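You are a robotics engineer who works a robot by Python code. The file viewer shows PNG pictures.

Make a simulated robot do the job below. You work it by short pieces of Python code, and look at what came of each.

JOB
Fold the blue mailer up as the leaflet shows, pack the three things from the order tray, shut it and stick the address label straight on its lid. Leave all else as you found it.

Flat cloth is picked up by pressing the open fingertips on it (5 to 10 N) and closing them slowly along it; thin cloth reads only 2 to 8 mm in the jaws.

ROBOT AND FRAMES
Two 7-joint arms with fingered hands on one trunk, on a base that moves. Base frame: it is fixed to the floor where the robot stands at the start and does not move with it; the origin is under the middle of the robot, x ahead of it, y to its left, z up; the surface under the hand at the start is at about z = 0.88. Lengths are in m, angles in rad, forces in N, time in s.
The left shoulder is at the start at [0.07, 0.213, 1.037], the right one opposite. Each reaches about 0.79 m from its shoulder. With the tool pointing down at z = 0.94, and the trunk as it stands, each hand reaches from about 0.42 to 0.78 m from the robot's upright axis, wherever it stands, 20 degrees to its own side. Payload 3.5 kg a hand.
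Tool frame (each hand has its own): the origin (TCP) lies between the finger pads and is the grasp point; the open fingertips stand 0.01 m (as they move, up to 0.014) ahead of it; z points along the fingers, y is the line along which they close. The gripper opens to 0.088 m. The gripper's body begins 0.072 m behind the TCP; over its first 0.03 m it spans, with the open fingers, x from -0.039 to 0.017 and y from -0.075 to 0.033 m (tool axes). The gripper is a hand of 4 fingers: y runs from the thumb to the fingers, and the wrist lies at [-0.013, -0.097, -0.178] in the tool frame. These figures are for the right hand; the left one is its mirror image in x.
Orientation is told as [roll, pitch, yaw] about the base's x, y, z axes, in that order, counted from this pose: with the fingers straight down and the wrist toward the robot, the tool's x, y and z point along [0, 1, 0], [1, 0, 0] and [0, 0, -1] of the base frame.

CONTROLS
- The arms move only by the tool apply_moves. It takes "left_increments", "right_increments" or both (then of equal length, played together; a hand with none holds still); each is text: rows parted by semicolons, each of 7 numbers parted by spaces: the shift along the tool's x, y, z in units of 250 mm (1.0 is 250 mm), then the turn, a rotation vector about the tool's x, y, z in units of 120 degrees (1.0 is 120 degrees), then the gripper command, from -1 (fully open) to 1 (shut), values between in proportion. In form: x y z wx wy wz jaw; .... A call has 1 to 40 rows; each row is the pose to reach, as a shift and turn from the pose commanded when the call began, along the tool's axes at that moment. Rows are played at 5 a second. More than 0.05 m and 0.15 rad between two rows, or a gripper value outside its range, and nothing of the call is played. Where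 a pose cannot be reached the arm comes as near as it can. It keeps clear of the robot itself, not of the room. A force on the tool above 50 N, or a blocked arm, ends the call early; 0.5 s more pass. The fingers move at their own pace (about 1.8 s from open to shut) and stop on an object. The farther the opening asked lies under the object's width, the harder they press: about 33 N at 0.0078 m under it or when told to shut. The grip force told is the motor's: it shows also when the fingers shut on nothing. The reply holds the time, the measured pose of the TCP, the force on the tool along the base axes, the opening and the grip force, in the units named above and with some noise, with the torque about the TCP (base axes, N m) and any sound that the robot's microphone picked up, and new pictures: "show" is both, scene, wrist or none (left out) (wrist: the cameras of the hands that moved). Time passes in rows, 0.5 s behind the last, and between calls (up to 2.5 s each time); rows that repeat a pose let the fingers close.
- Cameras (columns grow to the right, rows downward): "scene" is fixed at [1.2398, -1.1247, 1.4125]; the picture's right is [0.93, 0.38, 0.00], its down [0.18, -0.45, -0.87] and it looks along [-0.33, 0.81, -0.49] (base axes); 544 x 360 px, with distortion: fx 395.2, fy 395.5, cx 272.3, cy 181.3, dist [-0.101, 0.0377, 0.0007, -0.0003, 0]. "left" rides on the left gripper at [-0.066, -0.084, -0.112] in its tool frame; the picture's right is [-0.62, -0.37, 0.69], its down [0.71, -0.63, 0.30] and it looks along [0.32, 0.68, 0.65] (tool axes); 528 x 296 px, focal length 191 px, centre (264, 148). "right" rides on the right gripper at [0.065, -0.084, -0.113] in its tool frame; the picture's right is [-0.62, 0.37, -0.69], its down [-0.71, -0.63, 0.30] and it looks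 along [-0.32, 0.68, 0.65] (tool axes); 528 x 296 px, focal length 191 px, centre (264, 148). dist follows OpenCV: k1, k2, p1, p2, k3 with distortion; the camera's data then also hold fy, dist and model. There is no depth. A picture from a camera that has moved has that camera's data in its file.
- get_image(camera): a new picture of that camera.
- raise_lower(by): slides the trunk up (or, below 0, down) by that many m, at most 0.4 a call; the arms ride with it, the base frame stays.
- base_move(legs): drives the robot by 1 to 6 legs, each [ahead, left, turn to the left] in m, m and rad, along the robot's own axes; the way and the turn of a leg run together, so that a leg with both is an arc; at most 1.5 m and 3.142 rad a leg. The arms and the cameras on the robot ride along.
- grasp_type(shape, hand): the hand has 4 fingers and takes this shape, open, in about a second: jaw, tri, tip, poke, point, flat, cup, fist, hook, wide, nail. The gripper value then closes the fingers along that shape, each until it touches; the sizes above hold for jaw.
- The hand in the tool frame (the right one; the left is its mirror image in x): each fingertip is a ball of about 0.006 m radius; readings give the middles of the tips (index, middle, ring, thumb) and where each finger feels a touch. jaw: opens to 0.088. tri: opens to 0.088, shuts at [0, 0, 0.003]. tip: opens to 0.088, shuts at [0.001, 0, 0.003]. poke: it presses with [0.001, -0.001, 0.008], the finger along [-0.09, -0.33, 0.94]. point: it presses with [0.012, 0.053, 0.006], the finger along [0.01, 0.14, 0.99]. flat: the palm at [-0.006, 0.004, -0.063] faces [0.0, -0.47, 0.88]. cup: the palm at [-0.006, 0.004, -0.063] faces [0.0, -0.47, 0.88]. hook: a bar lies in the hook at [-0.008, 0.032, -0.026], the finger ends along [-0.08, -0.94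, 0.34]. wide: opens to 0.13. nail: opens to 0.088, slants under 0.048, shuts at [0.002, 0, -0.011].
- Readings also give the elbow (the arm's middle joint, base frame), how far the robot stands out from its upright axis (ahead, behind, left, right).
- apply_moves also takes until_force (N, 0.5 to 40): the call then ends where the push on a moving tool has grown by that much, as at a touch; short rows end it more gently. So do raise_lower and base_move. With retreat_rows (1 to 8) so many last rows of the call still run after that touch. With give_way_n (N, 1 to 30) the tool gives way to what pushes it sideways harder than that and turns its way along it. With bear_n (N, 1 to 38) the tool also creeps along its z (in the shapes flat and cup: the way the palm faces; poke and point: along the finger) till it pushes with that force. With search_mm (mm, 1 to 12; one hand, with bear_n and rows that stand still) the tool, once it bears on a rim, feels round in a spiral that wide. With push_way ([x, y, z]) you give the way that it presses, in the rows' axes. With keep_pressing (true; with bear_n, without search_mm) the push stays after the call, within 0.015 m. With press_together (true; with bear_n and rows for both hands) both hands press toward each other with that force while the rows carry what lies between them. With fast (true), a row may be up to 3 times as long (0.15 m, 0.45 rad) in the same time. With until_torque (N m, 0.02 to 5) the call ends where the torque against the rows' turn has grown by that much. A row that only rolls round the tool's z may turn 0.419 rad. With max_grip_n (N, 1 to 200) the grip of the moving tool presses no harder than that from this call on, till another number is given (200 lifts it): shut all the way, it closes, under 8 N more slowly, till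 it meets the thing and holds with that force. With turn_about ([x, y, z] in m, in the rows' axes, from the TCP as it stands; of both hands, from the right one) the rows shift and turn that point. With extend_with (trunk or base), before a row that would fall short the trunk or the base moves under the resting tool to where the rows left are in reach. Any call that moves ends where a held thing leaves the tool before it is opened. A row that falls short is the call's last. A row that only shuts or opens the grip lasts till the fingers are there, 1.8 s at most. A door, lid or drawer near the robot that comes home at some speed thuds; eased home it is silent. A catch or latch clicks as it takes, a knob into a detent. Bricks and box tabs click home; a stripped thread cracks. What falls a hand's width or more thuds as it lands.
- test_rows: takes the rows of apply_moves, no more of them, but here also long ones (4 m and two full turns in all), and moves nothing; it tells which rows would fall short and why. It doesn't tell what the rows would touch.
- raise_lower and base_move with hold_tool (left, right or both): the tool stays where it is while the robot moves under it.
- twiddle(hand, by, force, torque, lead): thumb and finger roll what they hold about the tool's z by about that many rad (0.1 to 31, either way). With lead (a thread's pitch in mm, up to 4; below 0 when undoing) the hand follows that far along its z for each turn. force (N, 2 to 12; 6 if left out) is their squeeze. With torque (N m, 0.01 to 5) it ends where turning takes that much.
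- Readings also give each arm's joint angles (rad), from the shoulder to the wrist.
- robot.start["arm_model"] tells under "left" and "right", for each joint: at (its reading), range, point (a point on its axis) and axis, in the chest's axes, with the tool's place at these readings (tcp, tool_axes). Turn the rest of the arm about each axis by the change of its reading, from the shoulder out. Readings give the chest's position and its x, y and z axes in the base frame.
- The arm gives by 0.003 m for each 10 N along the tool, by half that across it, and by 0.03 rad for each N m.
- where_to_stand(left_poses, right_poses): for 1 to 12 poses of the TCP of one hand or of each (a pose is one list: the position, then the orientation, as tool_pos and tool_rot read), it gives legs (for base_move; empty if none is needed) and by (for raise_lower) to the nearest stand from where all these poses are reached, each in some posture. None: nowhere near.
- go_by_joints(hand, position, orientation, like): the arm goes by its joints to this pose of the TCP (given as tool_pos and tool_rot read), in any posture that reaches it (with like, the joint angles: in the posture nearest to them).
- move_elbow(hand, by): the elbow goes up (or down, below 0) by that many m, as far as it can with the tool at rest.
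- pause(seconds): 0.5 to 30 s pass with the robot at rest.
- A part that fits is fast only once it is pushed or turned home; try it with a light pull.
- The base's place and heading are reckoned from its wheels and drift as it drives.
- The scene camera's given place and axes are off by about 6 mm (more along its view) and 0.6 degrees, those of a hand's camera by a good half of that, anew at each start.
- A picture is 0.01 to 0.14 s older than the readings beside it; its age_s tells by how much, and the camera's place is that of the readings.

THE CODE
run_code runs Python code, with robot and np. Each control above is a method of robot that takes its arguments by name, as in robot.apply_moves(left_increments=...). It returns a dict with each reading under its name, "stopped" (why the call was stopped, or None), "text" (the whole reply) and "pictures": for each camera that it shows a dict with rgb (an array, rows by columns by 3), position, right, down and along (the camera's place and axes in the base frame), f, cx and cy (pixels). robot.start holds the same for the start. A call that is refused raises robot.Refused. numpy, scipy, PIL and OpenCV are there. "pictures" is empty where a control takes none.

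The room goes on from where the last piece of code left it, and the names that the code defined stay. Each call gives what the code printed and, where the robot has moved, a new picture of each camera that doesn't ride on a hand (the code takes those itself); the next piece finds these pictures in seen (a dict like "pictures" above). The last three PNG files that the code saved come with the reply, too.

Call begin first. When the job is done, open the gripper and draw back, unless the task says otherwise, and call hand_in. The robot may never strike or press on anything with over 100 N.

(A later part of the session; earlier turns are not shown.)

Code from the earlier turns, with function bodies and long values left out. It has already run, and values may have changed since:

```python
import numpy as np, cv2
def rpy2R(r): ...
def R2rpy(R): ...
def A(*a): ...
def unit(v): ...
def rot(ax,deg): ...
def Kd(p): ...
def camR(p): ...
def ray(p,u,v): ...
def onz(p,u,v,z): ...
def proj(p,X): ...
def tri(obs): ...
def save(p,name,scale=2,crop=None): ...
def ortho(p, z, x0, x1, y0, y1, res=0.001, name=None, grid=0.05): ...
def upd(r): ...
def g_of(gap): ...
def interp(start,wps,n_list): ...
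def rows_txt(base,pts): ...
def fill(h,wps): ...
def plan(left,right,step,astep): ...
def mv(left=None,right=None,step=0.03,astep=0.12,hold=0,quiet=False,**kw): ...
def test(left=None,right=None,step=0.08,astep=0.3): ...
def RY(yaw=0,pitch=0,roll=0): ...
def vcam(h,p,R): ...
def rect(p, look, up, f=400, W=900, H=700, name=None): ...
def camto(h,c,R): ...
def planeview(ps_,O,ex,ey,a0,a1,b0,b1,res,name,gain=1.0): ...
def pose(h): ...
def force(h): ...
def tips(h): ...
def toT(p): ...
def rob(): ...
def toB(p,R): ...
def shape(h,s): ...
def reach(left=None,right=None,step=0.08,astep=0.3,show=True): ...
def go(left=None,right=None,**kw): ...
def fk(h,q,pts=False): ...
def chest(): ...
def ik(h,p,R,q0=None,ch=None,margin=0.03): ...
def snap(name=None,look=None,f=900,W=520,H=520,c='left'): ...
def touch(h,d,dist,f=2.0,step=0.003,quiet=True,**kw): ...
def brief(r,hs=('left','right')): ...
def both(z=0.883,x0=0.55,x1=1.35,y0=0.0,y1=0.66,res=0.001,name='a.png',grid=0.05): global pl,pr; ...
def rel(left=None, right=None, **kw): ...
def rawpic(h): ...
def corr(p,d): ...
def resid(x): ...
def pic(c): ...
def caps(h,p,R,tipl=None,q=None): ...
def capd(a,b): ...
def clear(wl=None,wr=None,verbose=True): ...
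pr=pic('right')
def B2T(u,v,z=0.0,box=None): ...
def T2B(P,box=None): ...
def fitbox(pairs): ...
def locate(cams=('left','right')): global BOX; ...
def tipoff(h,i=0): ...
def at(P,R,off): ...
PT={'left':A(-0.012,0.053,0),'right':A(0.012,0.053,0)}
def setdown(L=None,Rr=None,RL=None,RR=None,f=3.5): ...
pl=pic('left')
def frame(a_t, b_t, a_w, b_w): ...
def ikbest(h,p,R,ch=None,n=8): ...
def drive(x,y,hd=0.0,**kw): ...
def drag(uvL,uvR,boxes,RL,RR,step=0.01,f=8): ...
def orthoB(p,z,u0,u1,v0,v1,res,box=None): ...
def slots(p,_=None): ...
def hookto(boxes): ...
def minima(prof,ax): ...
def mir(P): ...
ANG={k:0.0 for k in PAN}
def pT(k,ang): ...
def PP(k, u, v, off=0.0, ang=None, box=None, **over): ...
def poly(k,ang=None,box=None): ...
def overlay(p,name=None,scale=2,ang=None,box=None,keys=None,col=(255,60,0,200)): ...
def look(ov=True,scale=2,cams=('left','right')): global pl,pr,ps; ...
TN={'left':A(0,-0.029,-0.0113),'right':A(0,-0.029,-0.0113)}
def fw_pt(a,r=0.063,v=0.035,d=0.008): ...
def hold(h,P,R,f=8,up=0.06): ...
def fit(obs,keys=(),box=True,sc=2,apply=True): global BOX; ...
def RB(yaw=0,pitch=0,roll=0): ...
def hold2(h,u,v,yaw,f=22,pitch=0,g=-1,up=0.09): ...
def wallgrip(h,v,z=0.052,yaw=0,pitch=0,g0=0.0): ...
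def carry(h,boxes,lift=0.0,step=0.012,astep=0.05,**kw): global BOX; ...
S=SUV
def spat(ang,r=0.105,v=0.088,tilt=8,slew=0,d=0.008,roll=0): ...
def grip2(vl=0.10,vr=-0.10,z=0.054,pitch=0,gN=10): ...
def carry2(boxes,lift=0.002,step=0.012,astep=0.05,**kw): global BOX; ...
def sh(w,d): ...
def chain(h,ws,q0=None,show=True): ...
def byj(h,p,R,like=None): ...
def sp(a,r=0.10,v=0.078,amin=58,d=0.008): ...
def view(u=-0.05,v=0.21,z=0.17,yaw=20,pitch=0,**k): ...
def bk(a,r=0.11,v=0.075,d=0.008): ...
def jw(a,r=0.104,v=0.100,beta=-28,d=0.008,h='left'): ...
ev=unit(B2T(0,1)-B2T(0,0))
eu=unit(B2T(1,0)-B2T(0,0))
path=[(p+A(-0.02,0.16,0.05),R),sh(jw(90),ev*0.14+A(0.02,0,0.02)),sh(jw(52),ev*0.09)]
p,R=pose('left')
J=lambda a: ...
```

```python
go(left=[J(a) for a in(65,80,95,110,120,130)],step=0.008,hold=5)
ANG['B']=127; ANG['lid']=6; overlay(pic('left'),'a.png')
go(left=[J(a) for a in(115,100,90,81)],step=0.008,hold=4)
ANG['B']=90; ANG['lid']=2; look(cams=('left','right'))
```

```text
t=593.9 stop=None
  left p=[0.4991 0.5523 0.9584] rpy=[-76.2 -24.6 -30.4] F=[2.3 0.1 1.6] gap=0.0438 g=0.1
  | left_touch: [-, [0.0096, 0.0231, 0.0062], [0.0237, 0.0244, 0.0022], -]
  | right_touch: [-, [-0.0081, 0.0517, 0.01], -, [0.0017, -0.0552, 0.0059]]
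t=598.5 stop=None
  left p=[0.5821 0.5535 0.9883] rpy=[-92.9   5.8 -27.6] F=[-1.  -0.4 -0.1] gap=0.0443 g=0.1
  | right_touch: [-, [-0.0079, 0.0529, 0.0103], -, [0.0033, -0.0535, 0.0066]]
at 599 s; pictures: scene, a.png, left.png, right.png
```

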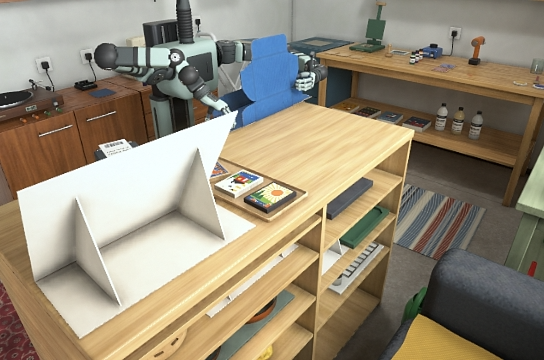

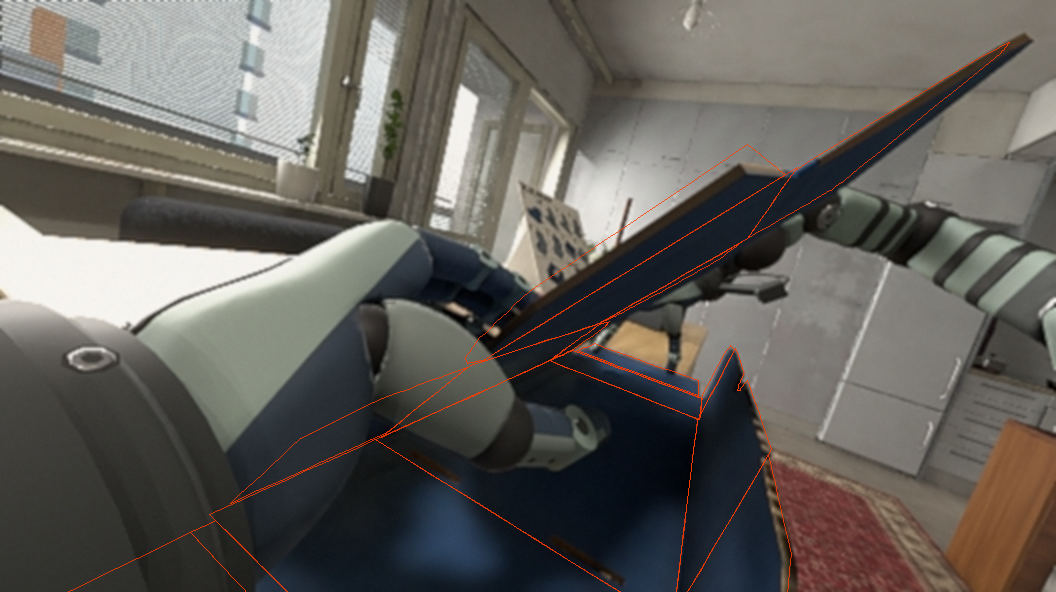

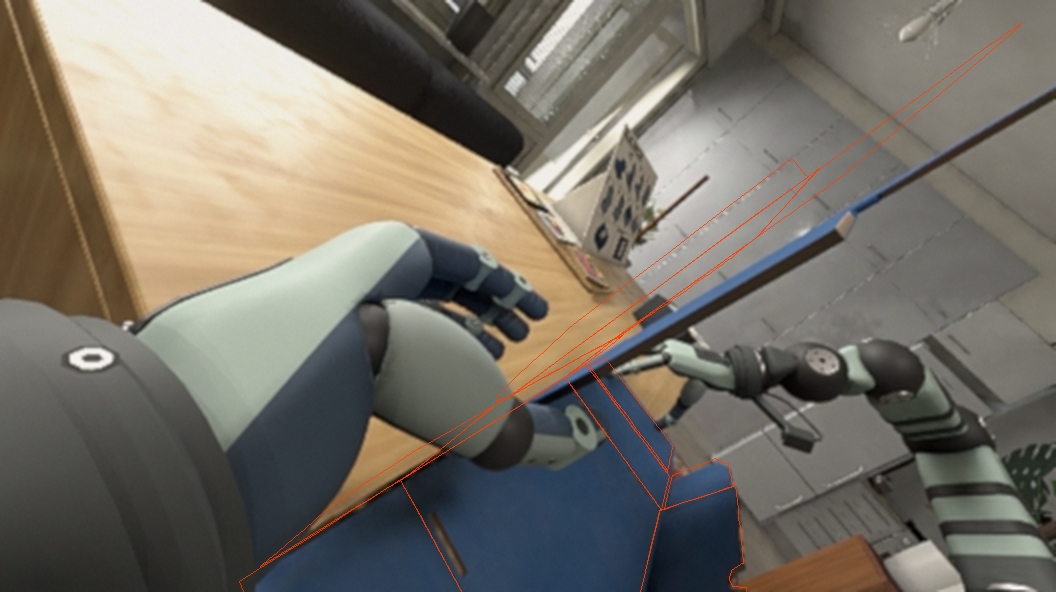

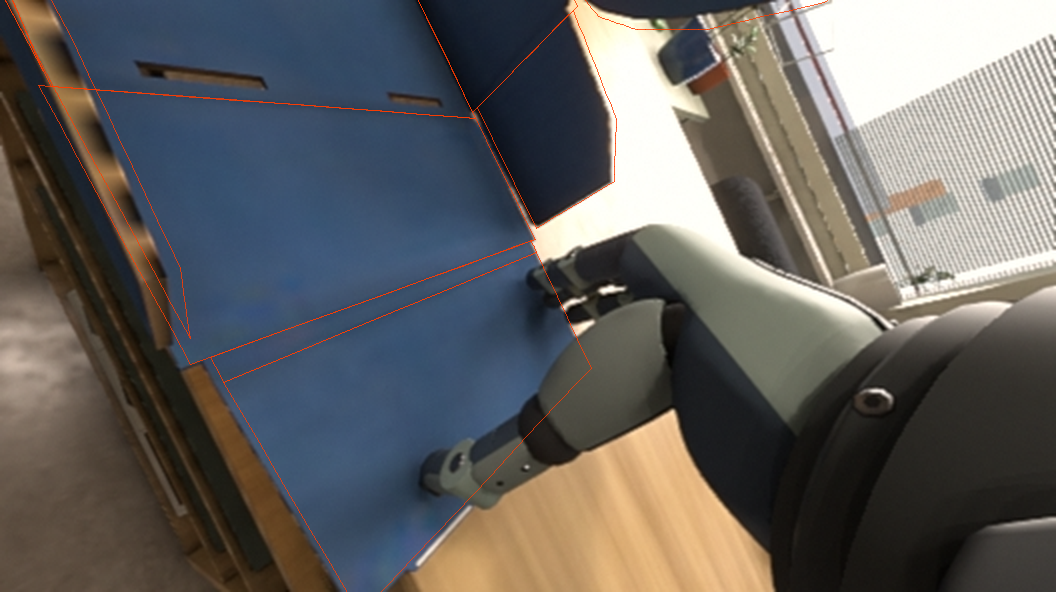

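```python
def thumb_to(a):
    ar=np.radians(a); nrm=-eu*np.sin(ar)+A(0,0,np.cos(ar)); return sh(J(a),-nrm*0.036)
go(left=[thumb_to(81)],step=0.005,hold=4)
ANG['B']=80; ANG['lid']=2; overlay(pic('left'),'a.png')
go(left=[J(81)],step=0.005,hold=4)
ANG['B']=86; ANG['lid']=4; look(cams=('left','right'))
```

```text
t=604.2 stop=None
  left p=[0.6187 0.5549 0.9827] rpy=[-92.9   5.8 -27.6] F=[-0.7  0.1  0.2] gap=0.0443 g=0.1
  | left_touch: [-, -, -, [-0.0016, -0.0282, -0.0181]]
  | right_touch: [-, [-0.0079, 0.0517, 0.01], -, [0.0031, -0.0538, 0.006]]
t=607.4 stop=None
  left p=[0.5819 0.5548 0.99  ] rpy=[-92.8   5.7 -27.2] F=[-0.5 -1.  -0.1] gap=0.0443 g=0.0
  | right_touch: [-, [-0.0088, 0.053, 0.0103], -, [0.0024, -0.0544, 0.0062]]
at 608 s; pictures: scene, a.png, left.png, right.png
```

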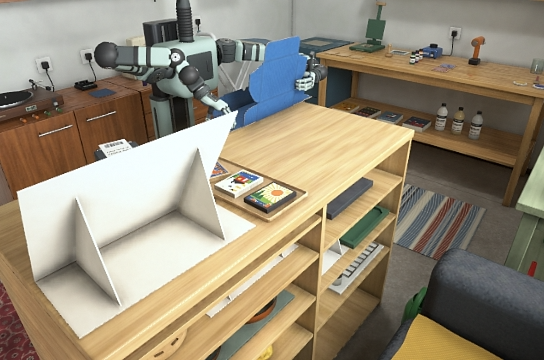

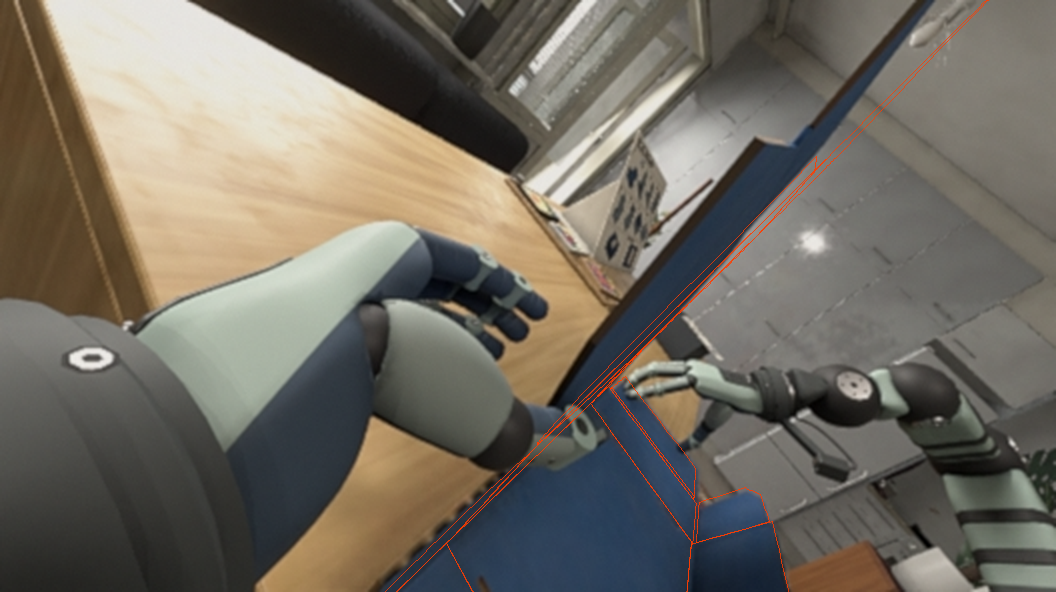

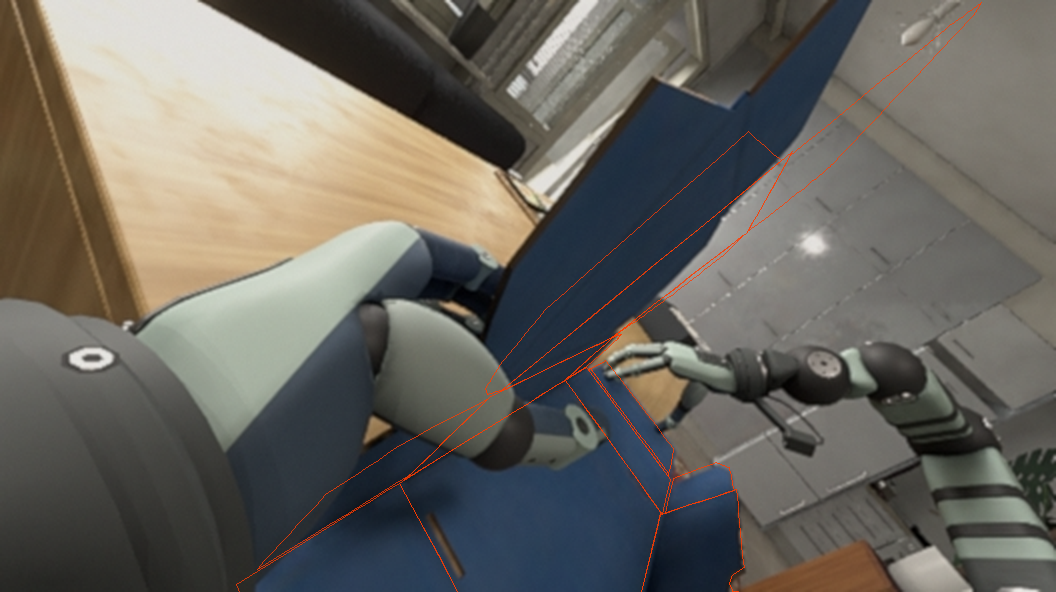

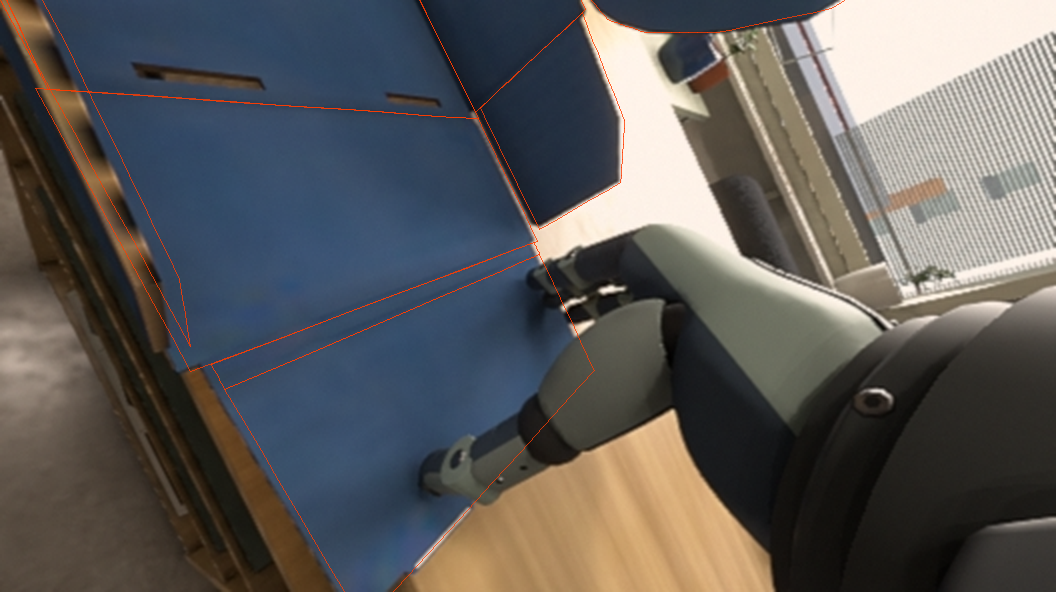

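```python
go(left=[sh(J(78),-eu*0.0+ev*0.0+eu*0.004),sh(J(78),ev*0.10+eu*0.004),sh(J(88),ev*0.13+A(-0.03,0,0.03))],step=0.015,quiet=True,hold=2)
look(cams=('left',)); print(T2B(pl['position']))
```

```text
[0.0171 0.3926 0.2022]
at 613 s; pictures: scene, left.png
```

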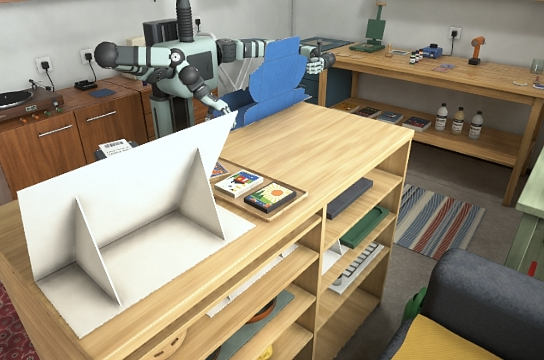

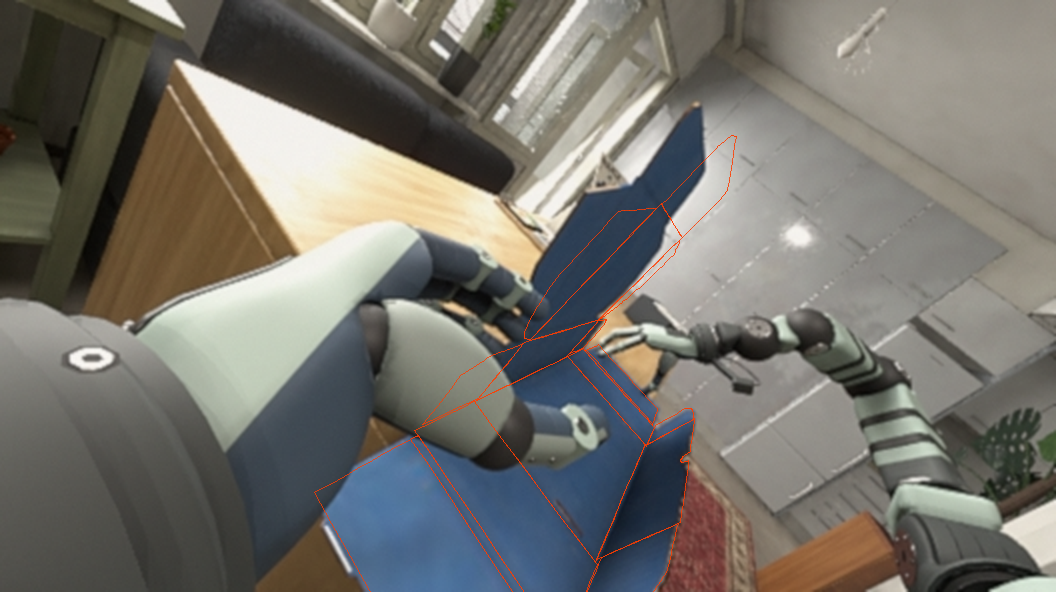

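```python
go(left=[sh(J(76),ev*0.10),J(76)],step=0.015,quiet=True)
go(left=[J(a) for a in(90,105,118,127)],step=0.008,hold=5)
go(left=[J(a) for a in(110,95,82)],step=0.008,hold=2,quiet=True)
go(left=[sh(J(82),ev*0.10),sh(J(88),ev*0.13+A(-0.03,0,0.03))],step=0.015,quiet=True,hold=2)
ANG['B']=90; ANG['lid']=3; overlay(pic('left'),'a.png')
go(left=[(B2T(-0.10,0.26,0.17),RB(-30,-20))],quiet=True)
shape('left','point')
Rq=RB(-10,-35)
fq=lambda a: at(PP('F',-0.075-0.058,-0.02,-0.008,F=a),Rq,PT['left'])
for a in(70,135): clear(fq(a),None); print(reach(left=[sh(fq(70),A(0,0,0.08)),fq(70),fq(a)]))
```

```text
t=622.8 stop=None
  left p=[0.5035 0.5495 0.9596] rpy=[-77.1 -22.8 -29.8] F=[1.  1.1 0.7] gap=0.0443 g=0.1
  | left_touch: [-, [0.0108, 0.0227, 0.0064], [0.0236, 0.0258, 0.0022], -]
  | right_touch: [-, [-0.0078, 0.0519, 0.0088], -, [0.003, -0.0543, 0.0059]]
left ik err 0.0517 q [ 2.68 -0.37  1.42  2.48  1.44  0.17  1.18] lowest 0.024 th1
right ik err 0.0000 q [ 2.4   1.05  0.88  2.13  0.87  0.05 -0.91] lowest 0.041 th1
hand-hand [(np.float64(0.16), 'f0b', 'cam'), (np.float64(0.165), 'f0a', 'cam'), (np.float64(0.165), 'th2', 'cam')]
left hand would fall short: row 1, 2, 3, 4, 5, 6 (row 1: joint 4 at its end (1 is at the shoulder); short by 0.045 m and 0.07 rad; the last pose is in reach with the trunk moved by -0.55 m; with extend_with the robot looks for a place from which the rows are in reach)
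False
left ik err 0.0225 q [ 2.55 -0.37  1.13  2.48  1.44  0.53  1.21] lowest 0.019 th1
right ik err 0.0000 q [ 2.4   1.05  0.88  2.13  0.87  0.05 -0.91] lowest 0.041 th1
hand-hand [(np.float64(0.159), 'cam', 'cam'), (np.float64(0.163), 'palm1', 'cam'), (np.float64(0.163), 'th2', 'cam')]
left hand would fall short: row 1, 2, 3, 4, 5, 6 (row 1: joint 4 at its end (1 is at the shoulder); short by 0.045 m and 0.07 rad; the last pose is in reach with the trunk moved by 0.05 m; with extend_with the robot looks for a place from which the rows are in reach)
False
at 636 s; pictures: scene, a.png
```

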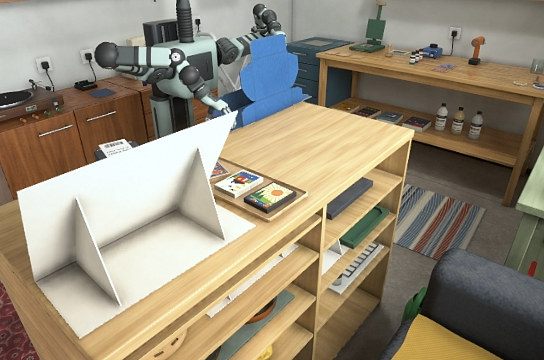

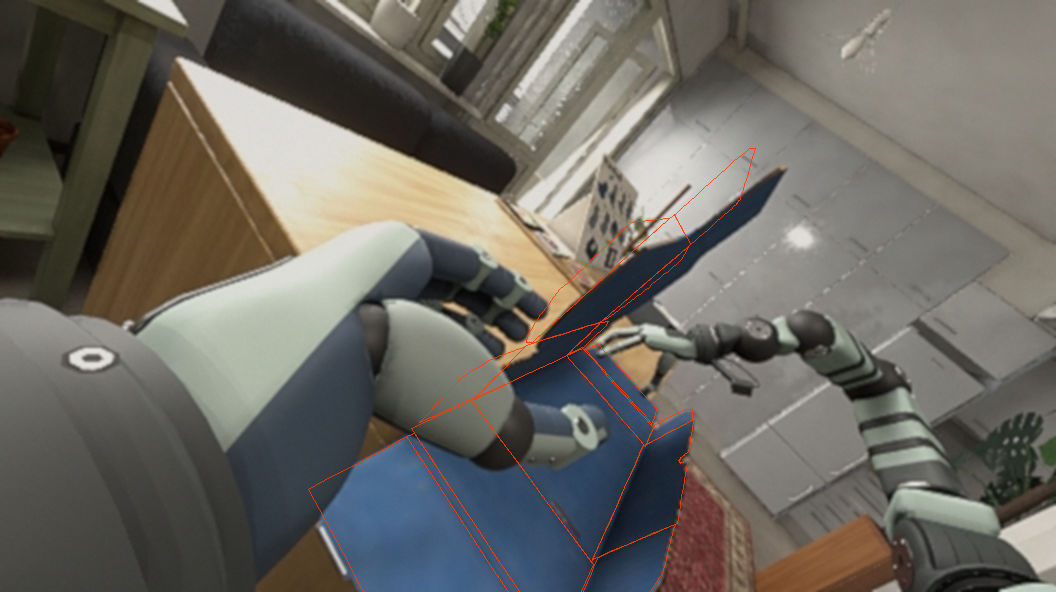

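```python
ANG['B']=96; ANG['lid']=3
shape('left','nail'); mv(left=[(None,None,0.0)],quiet=True,hold=3)
for yaw,pi,v in[(-50,-15,-0.04),(-60,-15,-0.04),(-45,-10,-0.03)]:
    Rq=RB(yaw,pi)
    fq=lambda a: at(PP('F',-0.075-0.060,v,-0.008,F=a),Rq,TN['left'])
    print(yaw,pi,reach(left=[sh(fq(68),A(0,0,0.06)),fq(68),fq(100),fq(135)]),clear(fq(135),None,False), T2B(fq(135)[0]+Rq@A(0,0.029,-0.011)))
```

```text
left hand would fall short: row 2, 3 (row 2: joint 4 at its end (1 is at the shoulder); short by 0.045 m and 0.052 rad; another posture of the arm reaches the last pose; with extend_with the robot looks for a place from which the rows are in reach)
-50 -15 False 0.11166208636694372 [-0.0022 -0.083   0.0638]
-60 -15 True 0.10657485418927723 [-0.0102 -0.0886  0.0638]
-45 -10 True 0.12119608620818786 [ 0.0022 -0.0704  0.0589]
at 642 s; pictures: scene
```

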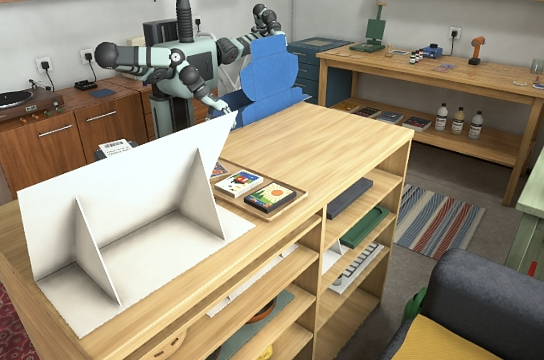

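```python
Rq=RB(-45,-10); v=-0.03
go(left=[sh(fq(68),A(0,0,0.07))],quiet=True)
go(left=[fq(68)],step=0.012)
go(left=[fq(a) for a in(85,100,115,126,134)],step=0.006,hold=5)
ANG['F']=134; overlay(pic('left'),'a.png')
go(left=[fq(a) for a in(115,95,76)],step=0.008,hold=2,quiet=True)
go(left=[sh(fq(76),A(0,0,0.07))],step=0.015,quiet=True)
go(left=[(B2T(-0.02,0.24,0.15),RB(-45,0))],quiet=True,hold=2)
ANG['F']=92; look()
```

```text
t=648.8 stop=None
  left p=[0.4251 0.3778 0.9297] rpy=[  0.2 -10.1 -44.6] F=[-0.1  0.9  0.1] gap=0.0442 g=0.1
  | left_touch: [-, [0.0036, -0.0022, -0.0257], -, -]
  | right_touch: [-, [-0.0079, 0.0526, 0.0096], -, [0.0026, -0.054, 0.0062]]
t=652.9 stop=None
  left p=[0.4884 0.3777 0.9253] rpy=[ -0.2  -9.7 -44.5] F=[-3.2  0.7  2.2] gap=0.0442 g=0.0
  | left_touch: [-, -, -, [0.0027, -0.0252, -0.0039]]
  | right_touch: [-, [-0.0076, 0.0535, 0.009], -, [0.0027, -0.0528, 0.0057]]
at 663 s; pictures: scene, a.png, left.png, right.png
```

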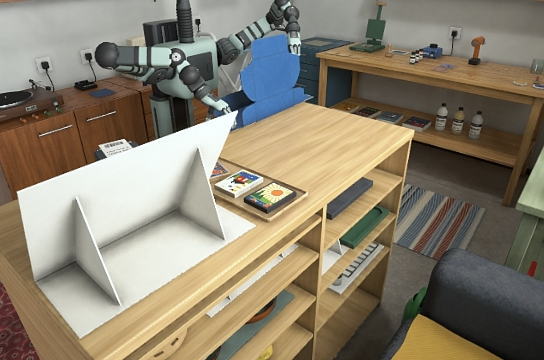

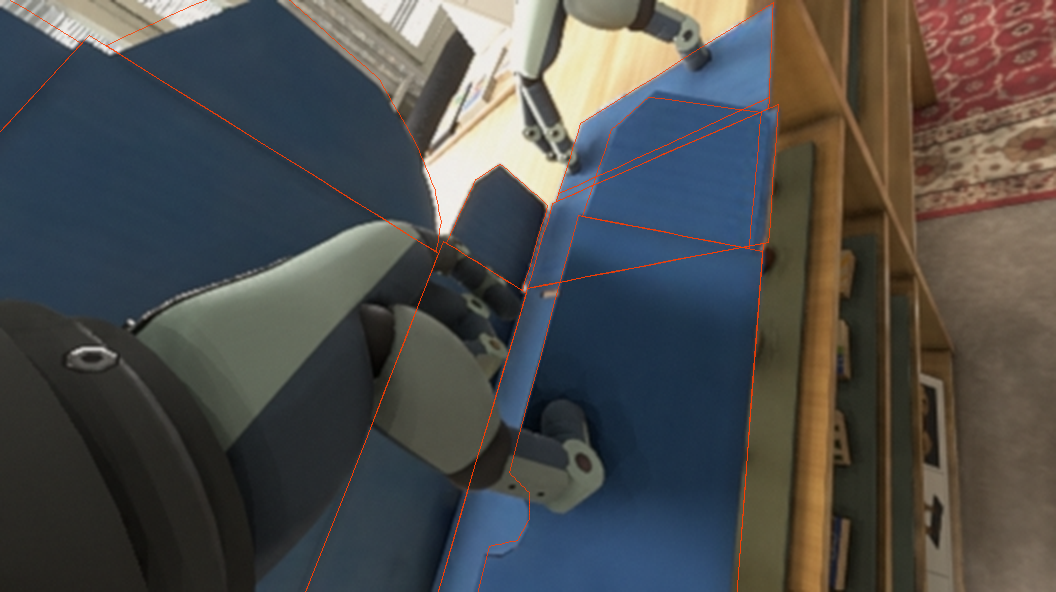

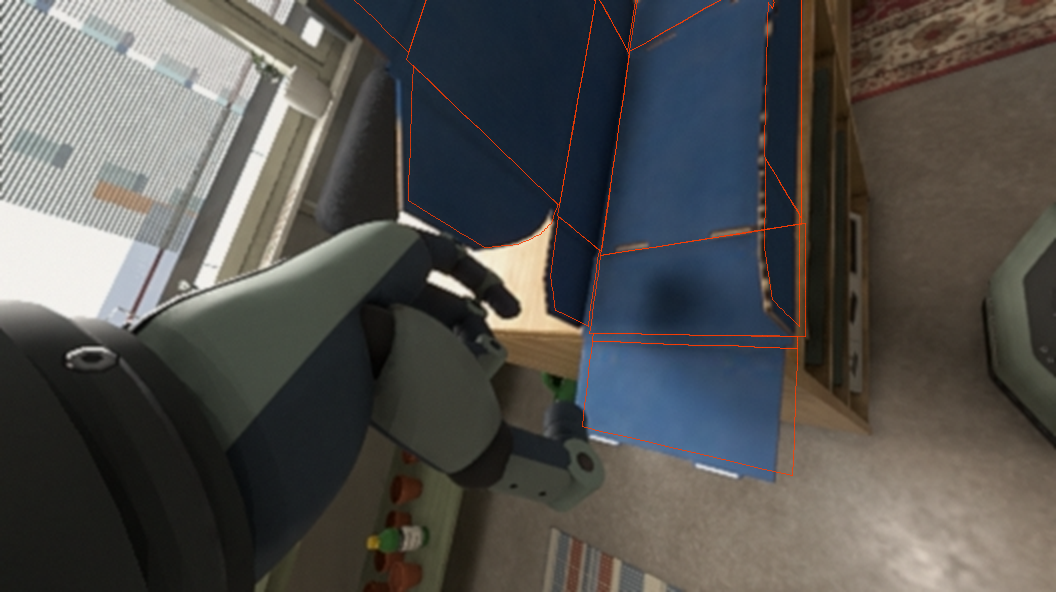

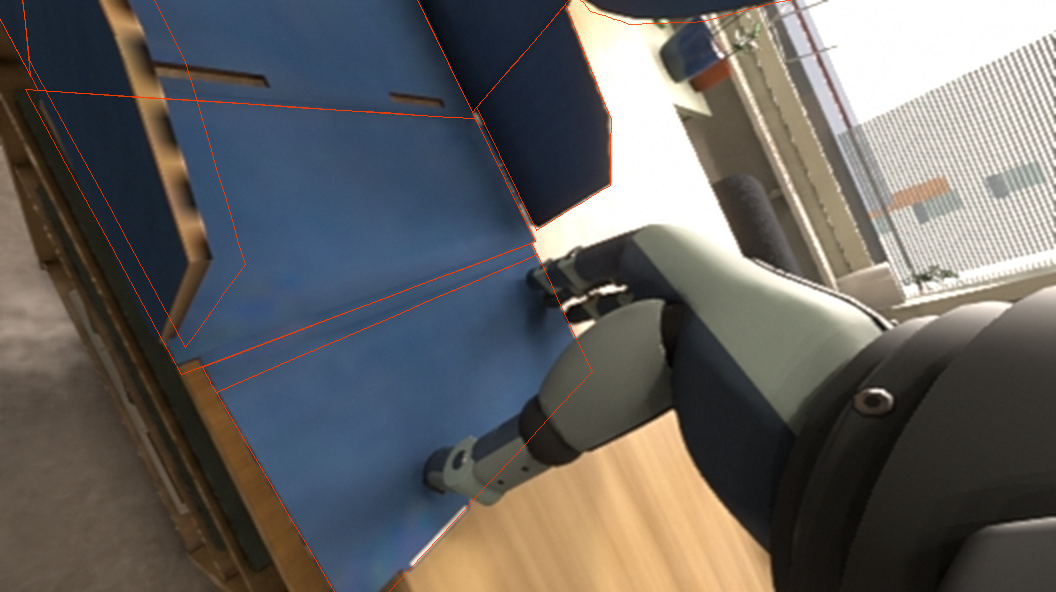

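```python
fit([(pl,'iL',-0.071,0.268,776,481),(pl,'floor',*S[1],632,246),(pl,'floor',*S[0],730,232),(pl,'floor',*S[3],661,41),(pl,'eFL',-0.131,0.186,765,310),(pl,'wL',0.274,0.172,399,208),(pl,'wL',0.217,0.172,476,250),(pl,'eBL',0.131,0.186,547,313),
(pr,'floor',*S[3],417,99),(pr,'eFR',-0.131,-0.186,168,337),(pr,'eFR',-0.144,-0.163,201,260),(pr,'eBR',0.131,-0.186,609,184)],['F','B','lid'])
shape('left','point')
def ear(k,e,r=0.056,z=0.028,d=0.008):
    h='left' if k[2]=='L' else 'right'; s=1 if h=='left' else -1
    u=(-0.075-z) if k[1]=='F' else (0.077+z)
    P=PP(k,u,s*(0.1143+r),-d,**{k:e})
    yaw=-78 if k[1]=='F' else np.interp(e,[40,130],[-90,-68])
    return at(P,RB(s*yaw,-33),PT[h])
def foldear(k,emax=130,start=-12,back=78):
    h='left' if k[2]=='L' else 'right'; s=1 if h=='left' else -1
    ev=unit(B2T(0,1)-B2T(0,0))*s
    es=[e for e in(0,20,40,60,80,100,115) if start<e<emax]+[emax]
    pre=[sh(ear(k,start),ev*0.05+A(0,0,0.07)),sh(ear(k,start),ev*0.04),ear(k,start)]
    if not reach(**{h:pre+[ear(k,e) for e in es]}): raise Exception('reach')
    mv(**{h:pre[:1]},quiet=True); mv(**{h:pre[1:]},step=0.015,quiet=True)
    mv(**{h:[ear(k,e) for e in es]},step=0.007,hold=4)
    ANG[k]=emax; overlay(pic(h),'a.png')
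    mv(**{h:[ear(k,e) for e in(110,90,back)]+[sh(ear(k,back),ev*0.06+A(0,0,0.05))]},step=0.012,quiet=True)
    ANG[k]=90
foldear('eFL')
go(left=[(B2T(-0.02,0.24,0.15),RB(-45,0))],quiet=True,hold=2)
look()
```

```text
box [0.5095 0.4312 0.0176] {'F': np.float64(92.5), 'B': np.float64(94.3), 'lid': np.float64(3.6)} res [   2.3   -2.7    0.7   -0.9    2.7   -2.1   -0.5   -1.    -2.5   -3.4   -0.2   -1.6   -0.    -0.1    1.1   -1.3    1.4    1.9   42.1  -41.6   -1.1 -102.8
    1.9    0.2]
t=676.3 stop=None
  left p=[0.4856 0.5635 0.8781] rpy=[ -0.1 -33.2 -77.9] F=[0.7 0.6 0.1] gap=0.0804 g=0.1
  | left_touch: [[-0.0149, 0.0571, 0.004], -, -, -]
  | right_touch: [-, [-0.0086, 0.0524, 0.0094], -, [0.0039, -0.0532, 0.0059]]
at 683 s; pictures: scene, a.png, left.png, right.png
```

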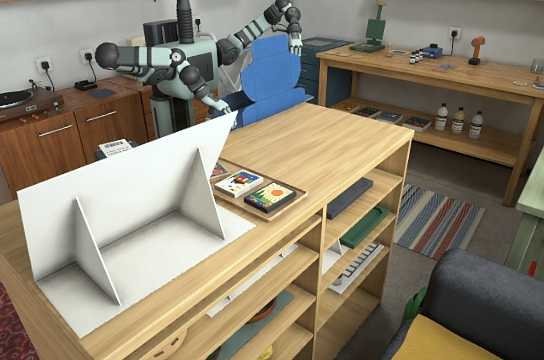

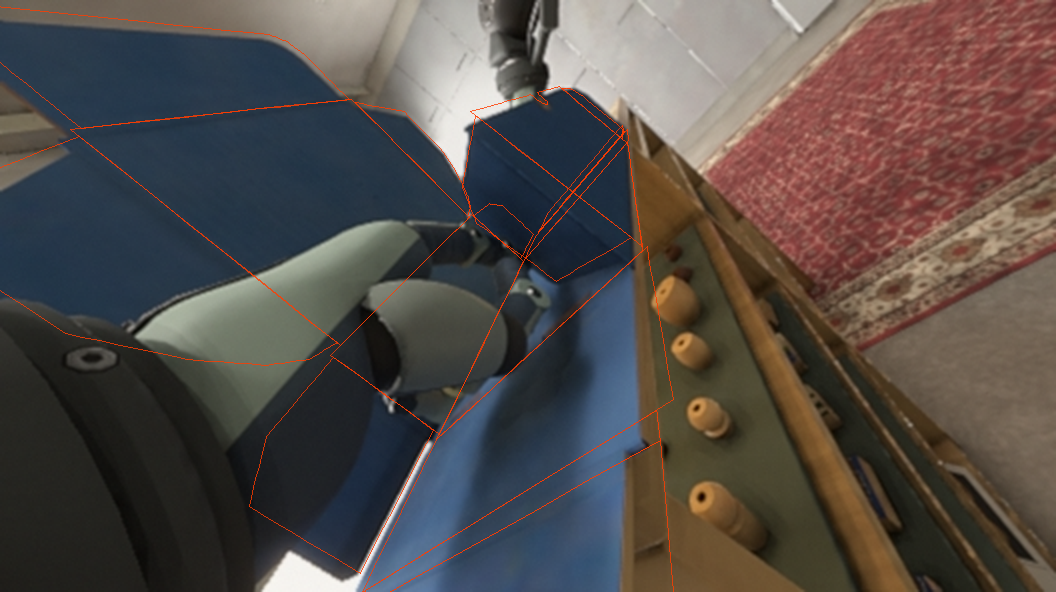

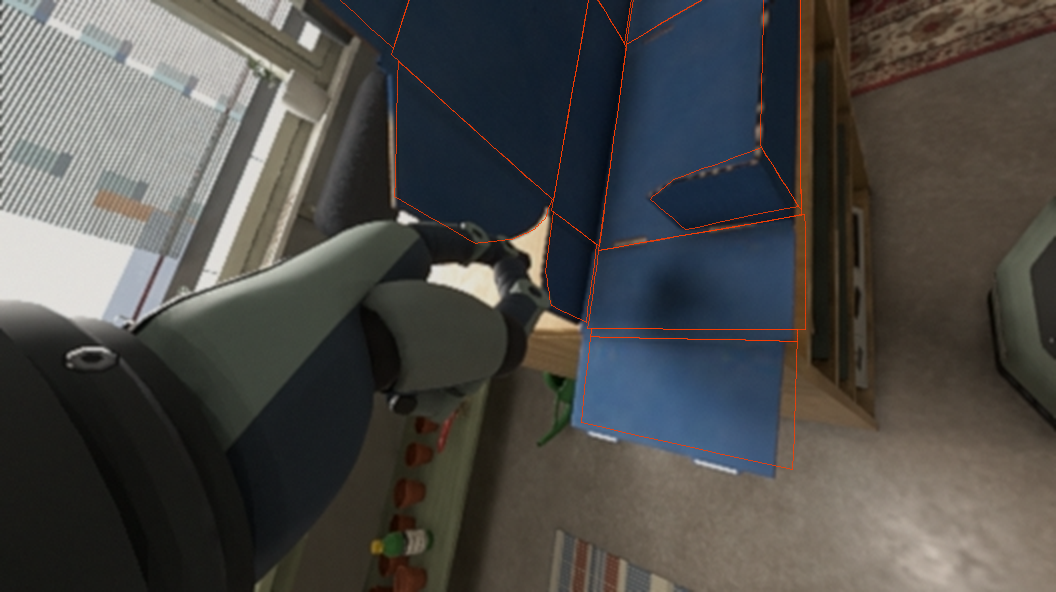

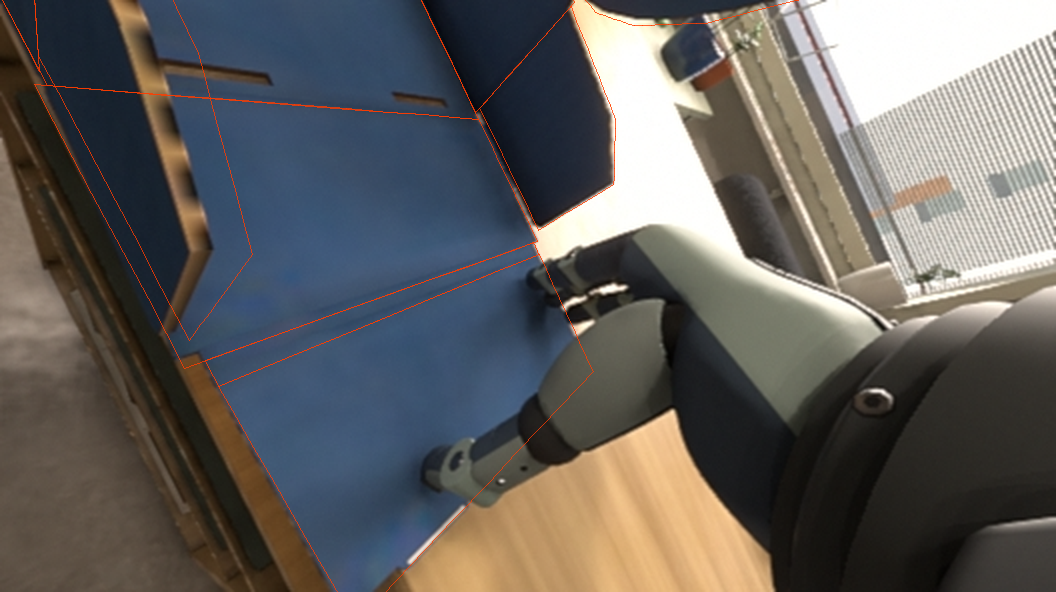

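```python
fit([(pl,'iL',-0.071,0.268,775,477),(pl,'iL',0.071,0.268,572,426),(pl,'floor',*S[1],630,242),(pl,'floor',*S[3],659,34),(pl,'eFL',-0.131,0.186,648,199),(pl,'eFL',-0.147,0.1143,757,160),(pl,'wL',0.274,0.172,394,207),(pl,'eBL',0.131,0.186,546,309),
(pr,'floor',*S[3],420,99),(pr,'eFR',-0.080,-0.186,168,331),(pr,'eFR',-0.131,-0.186,199,249),(pr,'eBR',0.131,-0.186,611,184),(pr,'sR',-0.077,-0.191,182,355)],['F','B','lid','eFL','eFR'])
foldear('eBL',emax=129,start=-10)
go(left=[(B2T(-0.02,0.24,0.15),RB(-45,0))],quiet=True,hold=2)
look()
```

```text
box [ 0.513   0.4335 -0.8429] {'F': np.float64(89.5), 'B': np.float64(96.3), 'lid': np.float64(2.6), 'eFL': np.float64(91.0), 'eFR': np.float64(-2.5)} res [ 0.7 -2.2  0.7 -1.7 -0.  -1.  -0.9 -1.1 -2.  -0.1  0.4 -2.7 -0.3 -3.3  0.4 -0.8  1.   0.4 -0.2  0.   0.  -4.7  0.2 -0.9 -0.2 -0.6]
t=696.0 stop=None
  left p=[0.5356 0.5638 0.8734] rpy=[ -0.  -33.1 -68.9] F=[ 1.1 -0.6  0.1] gap=0.0000 g=0.0
  | right_touch: [-, [-0.0079, 0.054, 0.0095], -, [0.0033, -0.055, 0.006]]
at 703 s; pictures: scene, a.png, left.png, right.png
```

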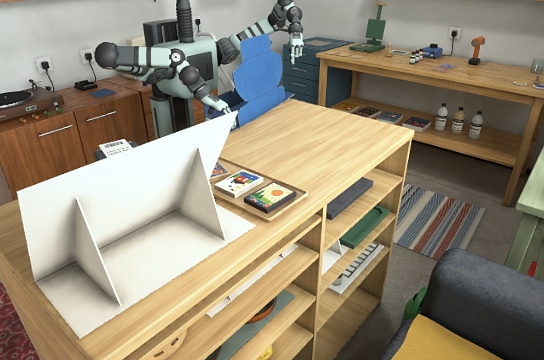

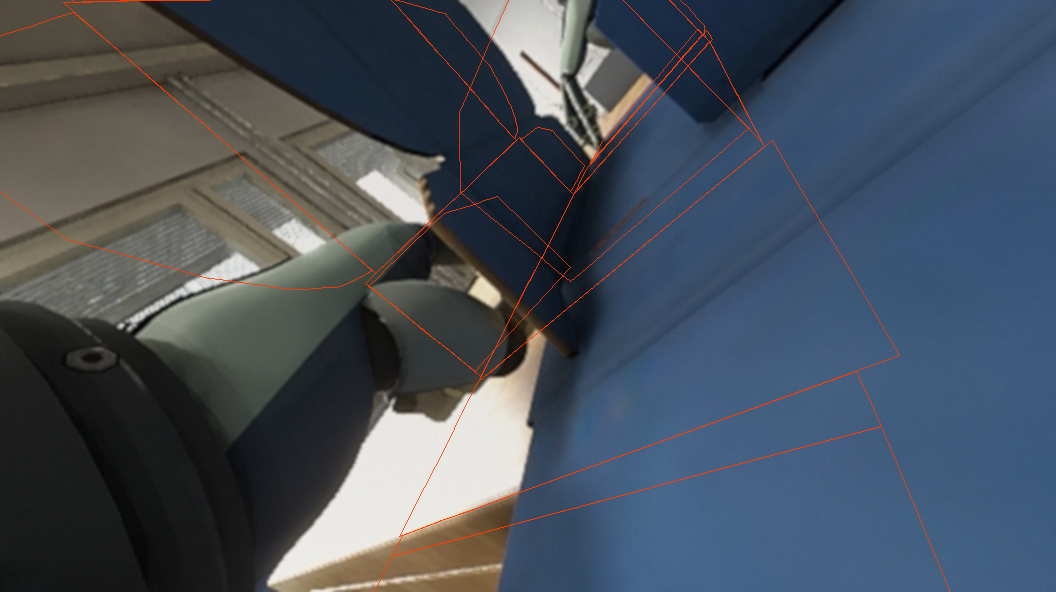

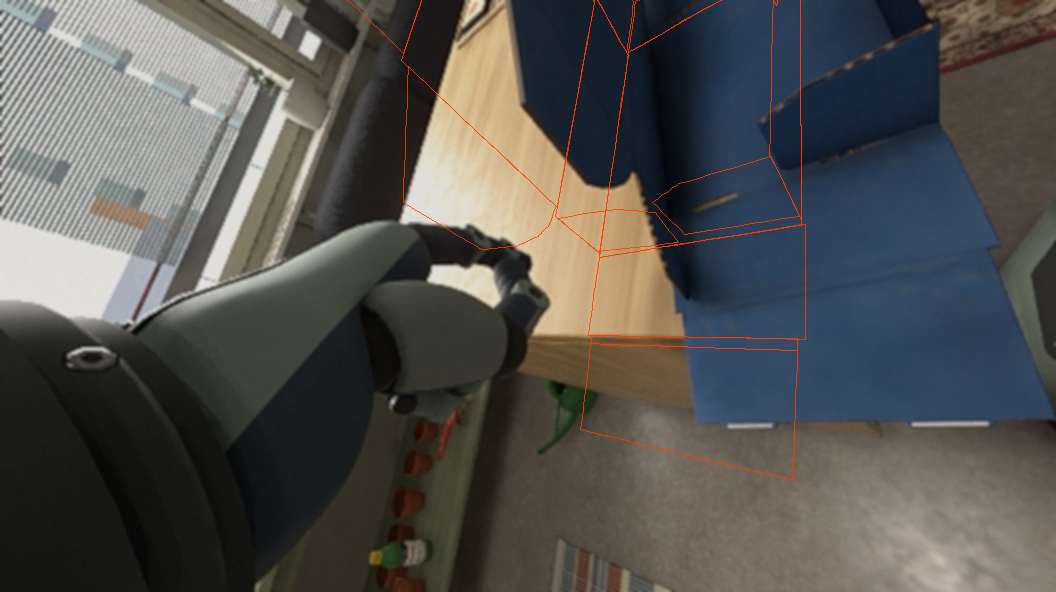

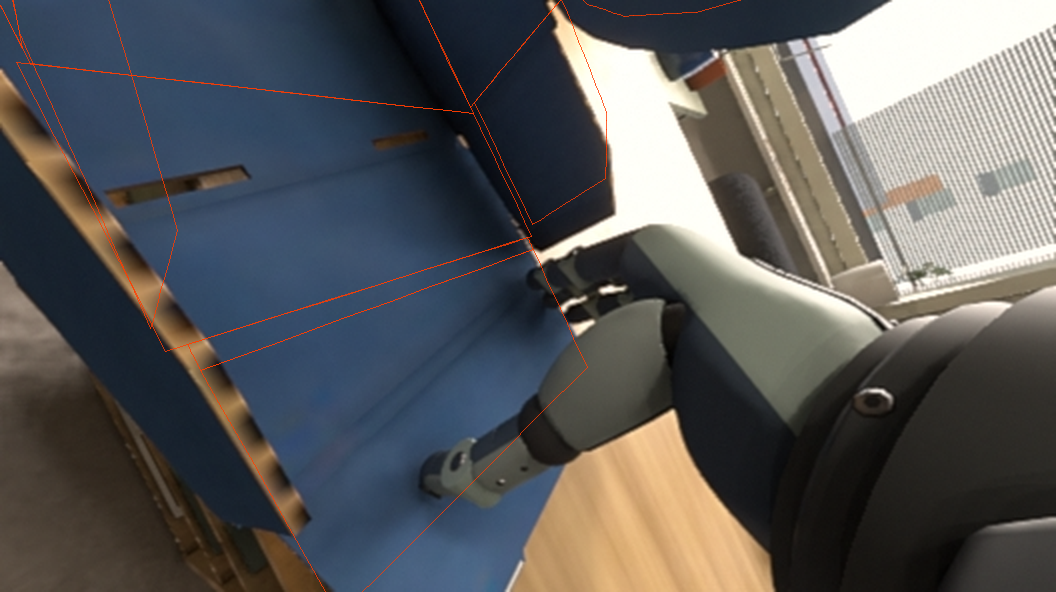

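```python
ANG['eBL']=15; BOX=A(0.47,0.41,12)
fit([(pl,'iL',0.071,0.268,697,423),(pl,'floor',*S[1],715,203),(pl,'sL',-0.077,0.191,1000,245),(pl,'sL',0.077,0.191,677,313),(pl,'eFL',-0.147,0.1143,938,22),(pl,'eFL',-0.131,0.186,760,125),(pl,'eBL',0.081,0.186,690,299),(pl,'B',0.149,0.1143,636,174),(pl,'wL',0.217,0.172,523,106),
(pr,'floor',*S[3],400,140),(pr,'floor',*S[2],178,186),(pr,'eBR',0.131,-0.186,613,214),(pr,'eBR',0.081,-0.186,542,251)],['F','B','lid','eFL','eBL'])
overlay(pl,'a.png'); overlay(pr,'b.png'); print(T2B(tips('right')[1]),T2B(tips('right')[3]),force('right'))
```

```text
box [0.4723 0.4028 9.7353] {'F': np.float64(89.1), 'B': np.float64(97.6), 'lid': np.float64(-25.3), 'eFL': np.float64(90.2), 'eBL': np.float64(8.4)} res [ 0.7 -1.7 -0.3 -1.4 -1.2 -2.3  0.1 -1.7 -0.2 -3.4 -0.8  0.1 -0.2 -0.6 -1.5 -2.4  9.7 51.4 -0.5 -1.2 -0.1 -2.6 -0.2 -0.9 -2.8  0.3]
[ 0.0667 -0.2078  0.0077] [-0.033  -0.2199  0.008 ] [ 2.1927 -5.3928 26.3   ]
at 703 s; pictures: a.png, b.png
```

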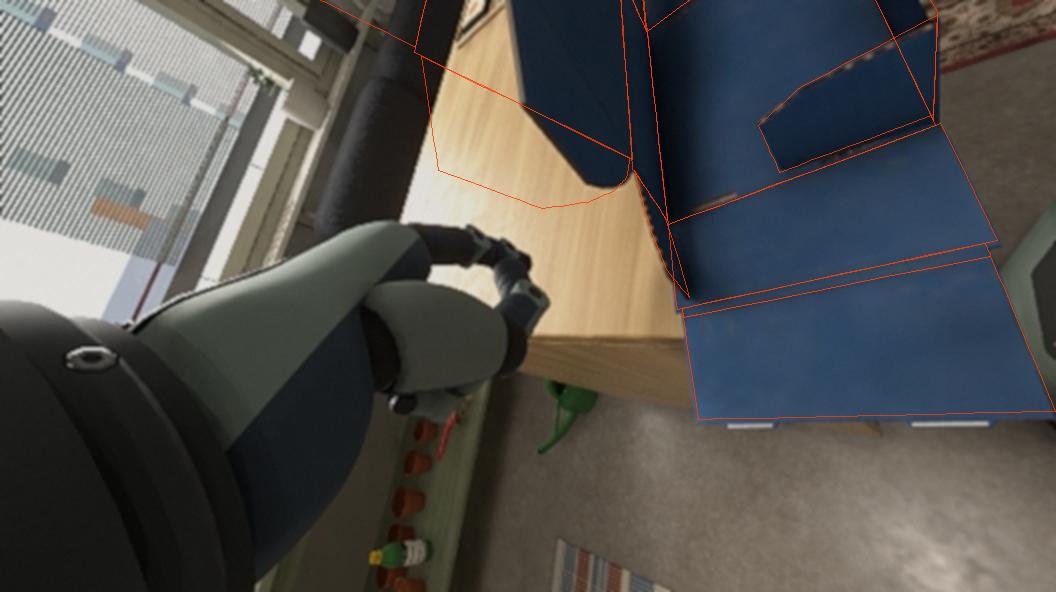

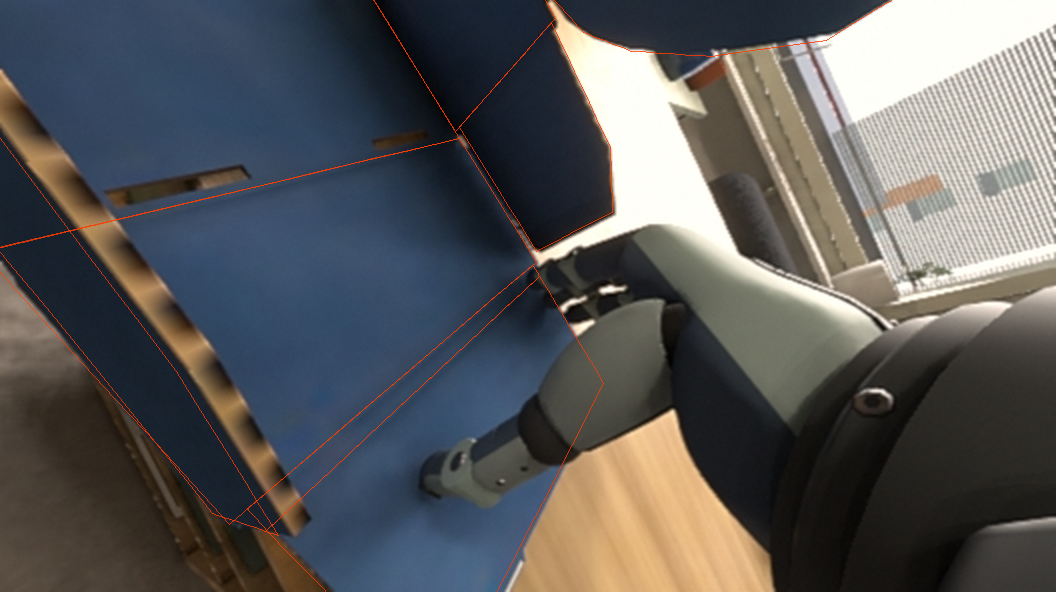

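```python
ANG['lid']=3
Rq=RY(-60,-14)
P0=B2T(-0.090,0.235,-0.008); piv=A(0.53,0.21,0)
def about(P,deg): return piv+rot((0,0,1),deg)@(P-piv)
P1=B2T(-0.080,0.235,-0.008); P1e=about(P1,-10.0); print(P0,P1e)
path=[at(P0+A(-0.005,0,0.06),Rq,PT['left']),at(P0,Rq,PT['left'])]
arc=[at(about(P1,-d),Rq,PT['left']) for d in(0,5,10)]
if reach(left=path+arc):
    rel(right=(0,0,0),hold=6,bear_n=14,push_way=list(pose('right')[1].T@A(0,0,-1)),keep_pressing=True)
    mv(left=path[:1],quiet=True); mv(left=path[1:],step=0.012); 
    mv(left=arc,step=0.006,hold=2)
    rel((-0.008,0,0.0),quiet=True); rel((0,0,0.06),quiet=True)
    BOX=A(0.508,0.41,0)
    go(left=[(B2T(-0.02,0.24,0.15),RB(-45,0))],quiet=True,hold=2)
    look()
```

```text
[0.3438 0.6192 0.873 ] [0.4277 0.6452 0.873 ]
left hand would fall short: row 3, 4, 5 (row 3: joint 4 at its end (1 is at the shoulder); short by 0.023 m and 0.035 rad; another posture of the arm reaches the last pose; with extend_with the robot looks for a place from which the rows are in reach)
at 705 s; pictures: scene
```

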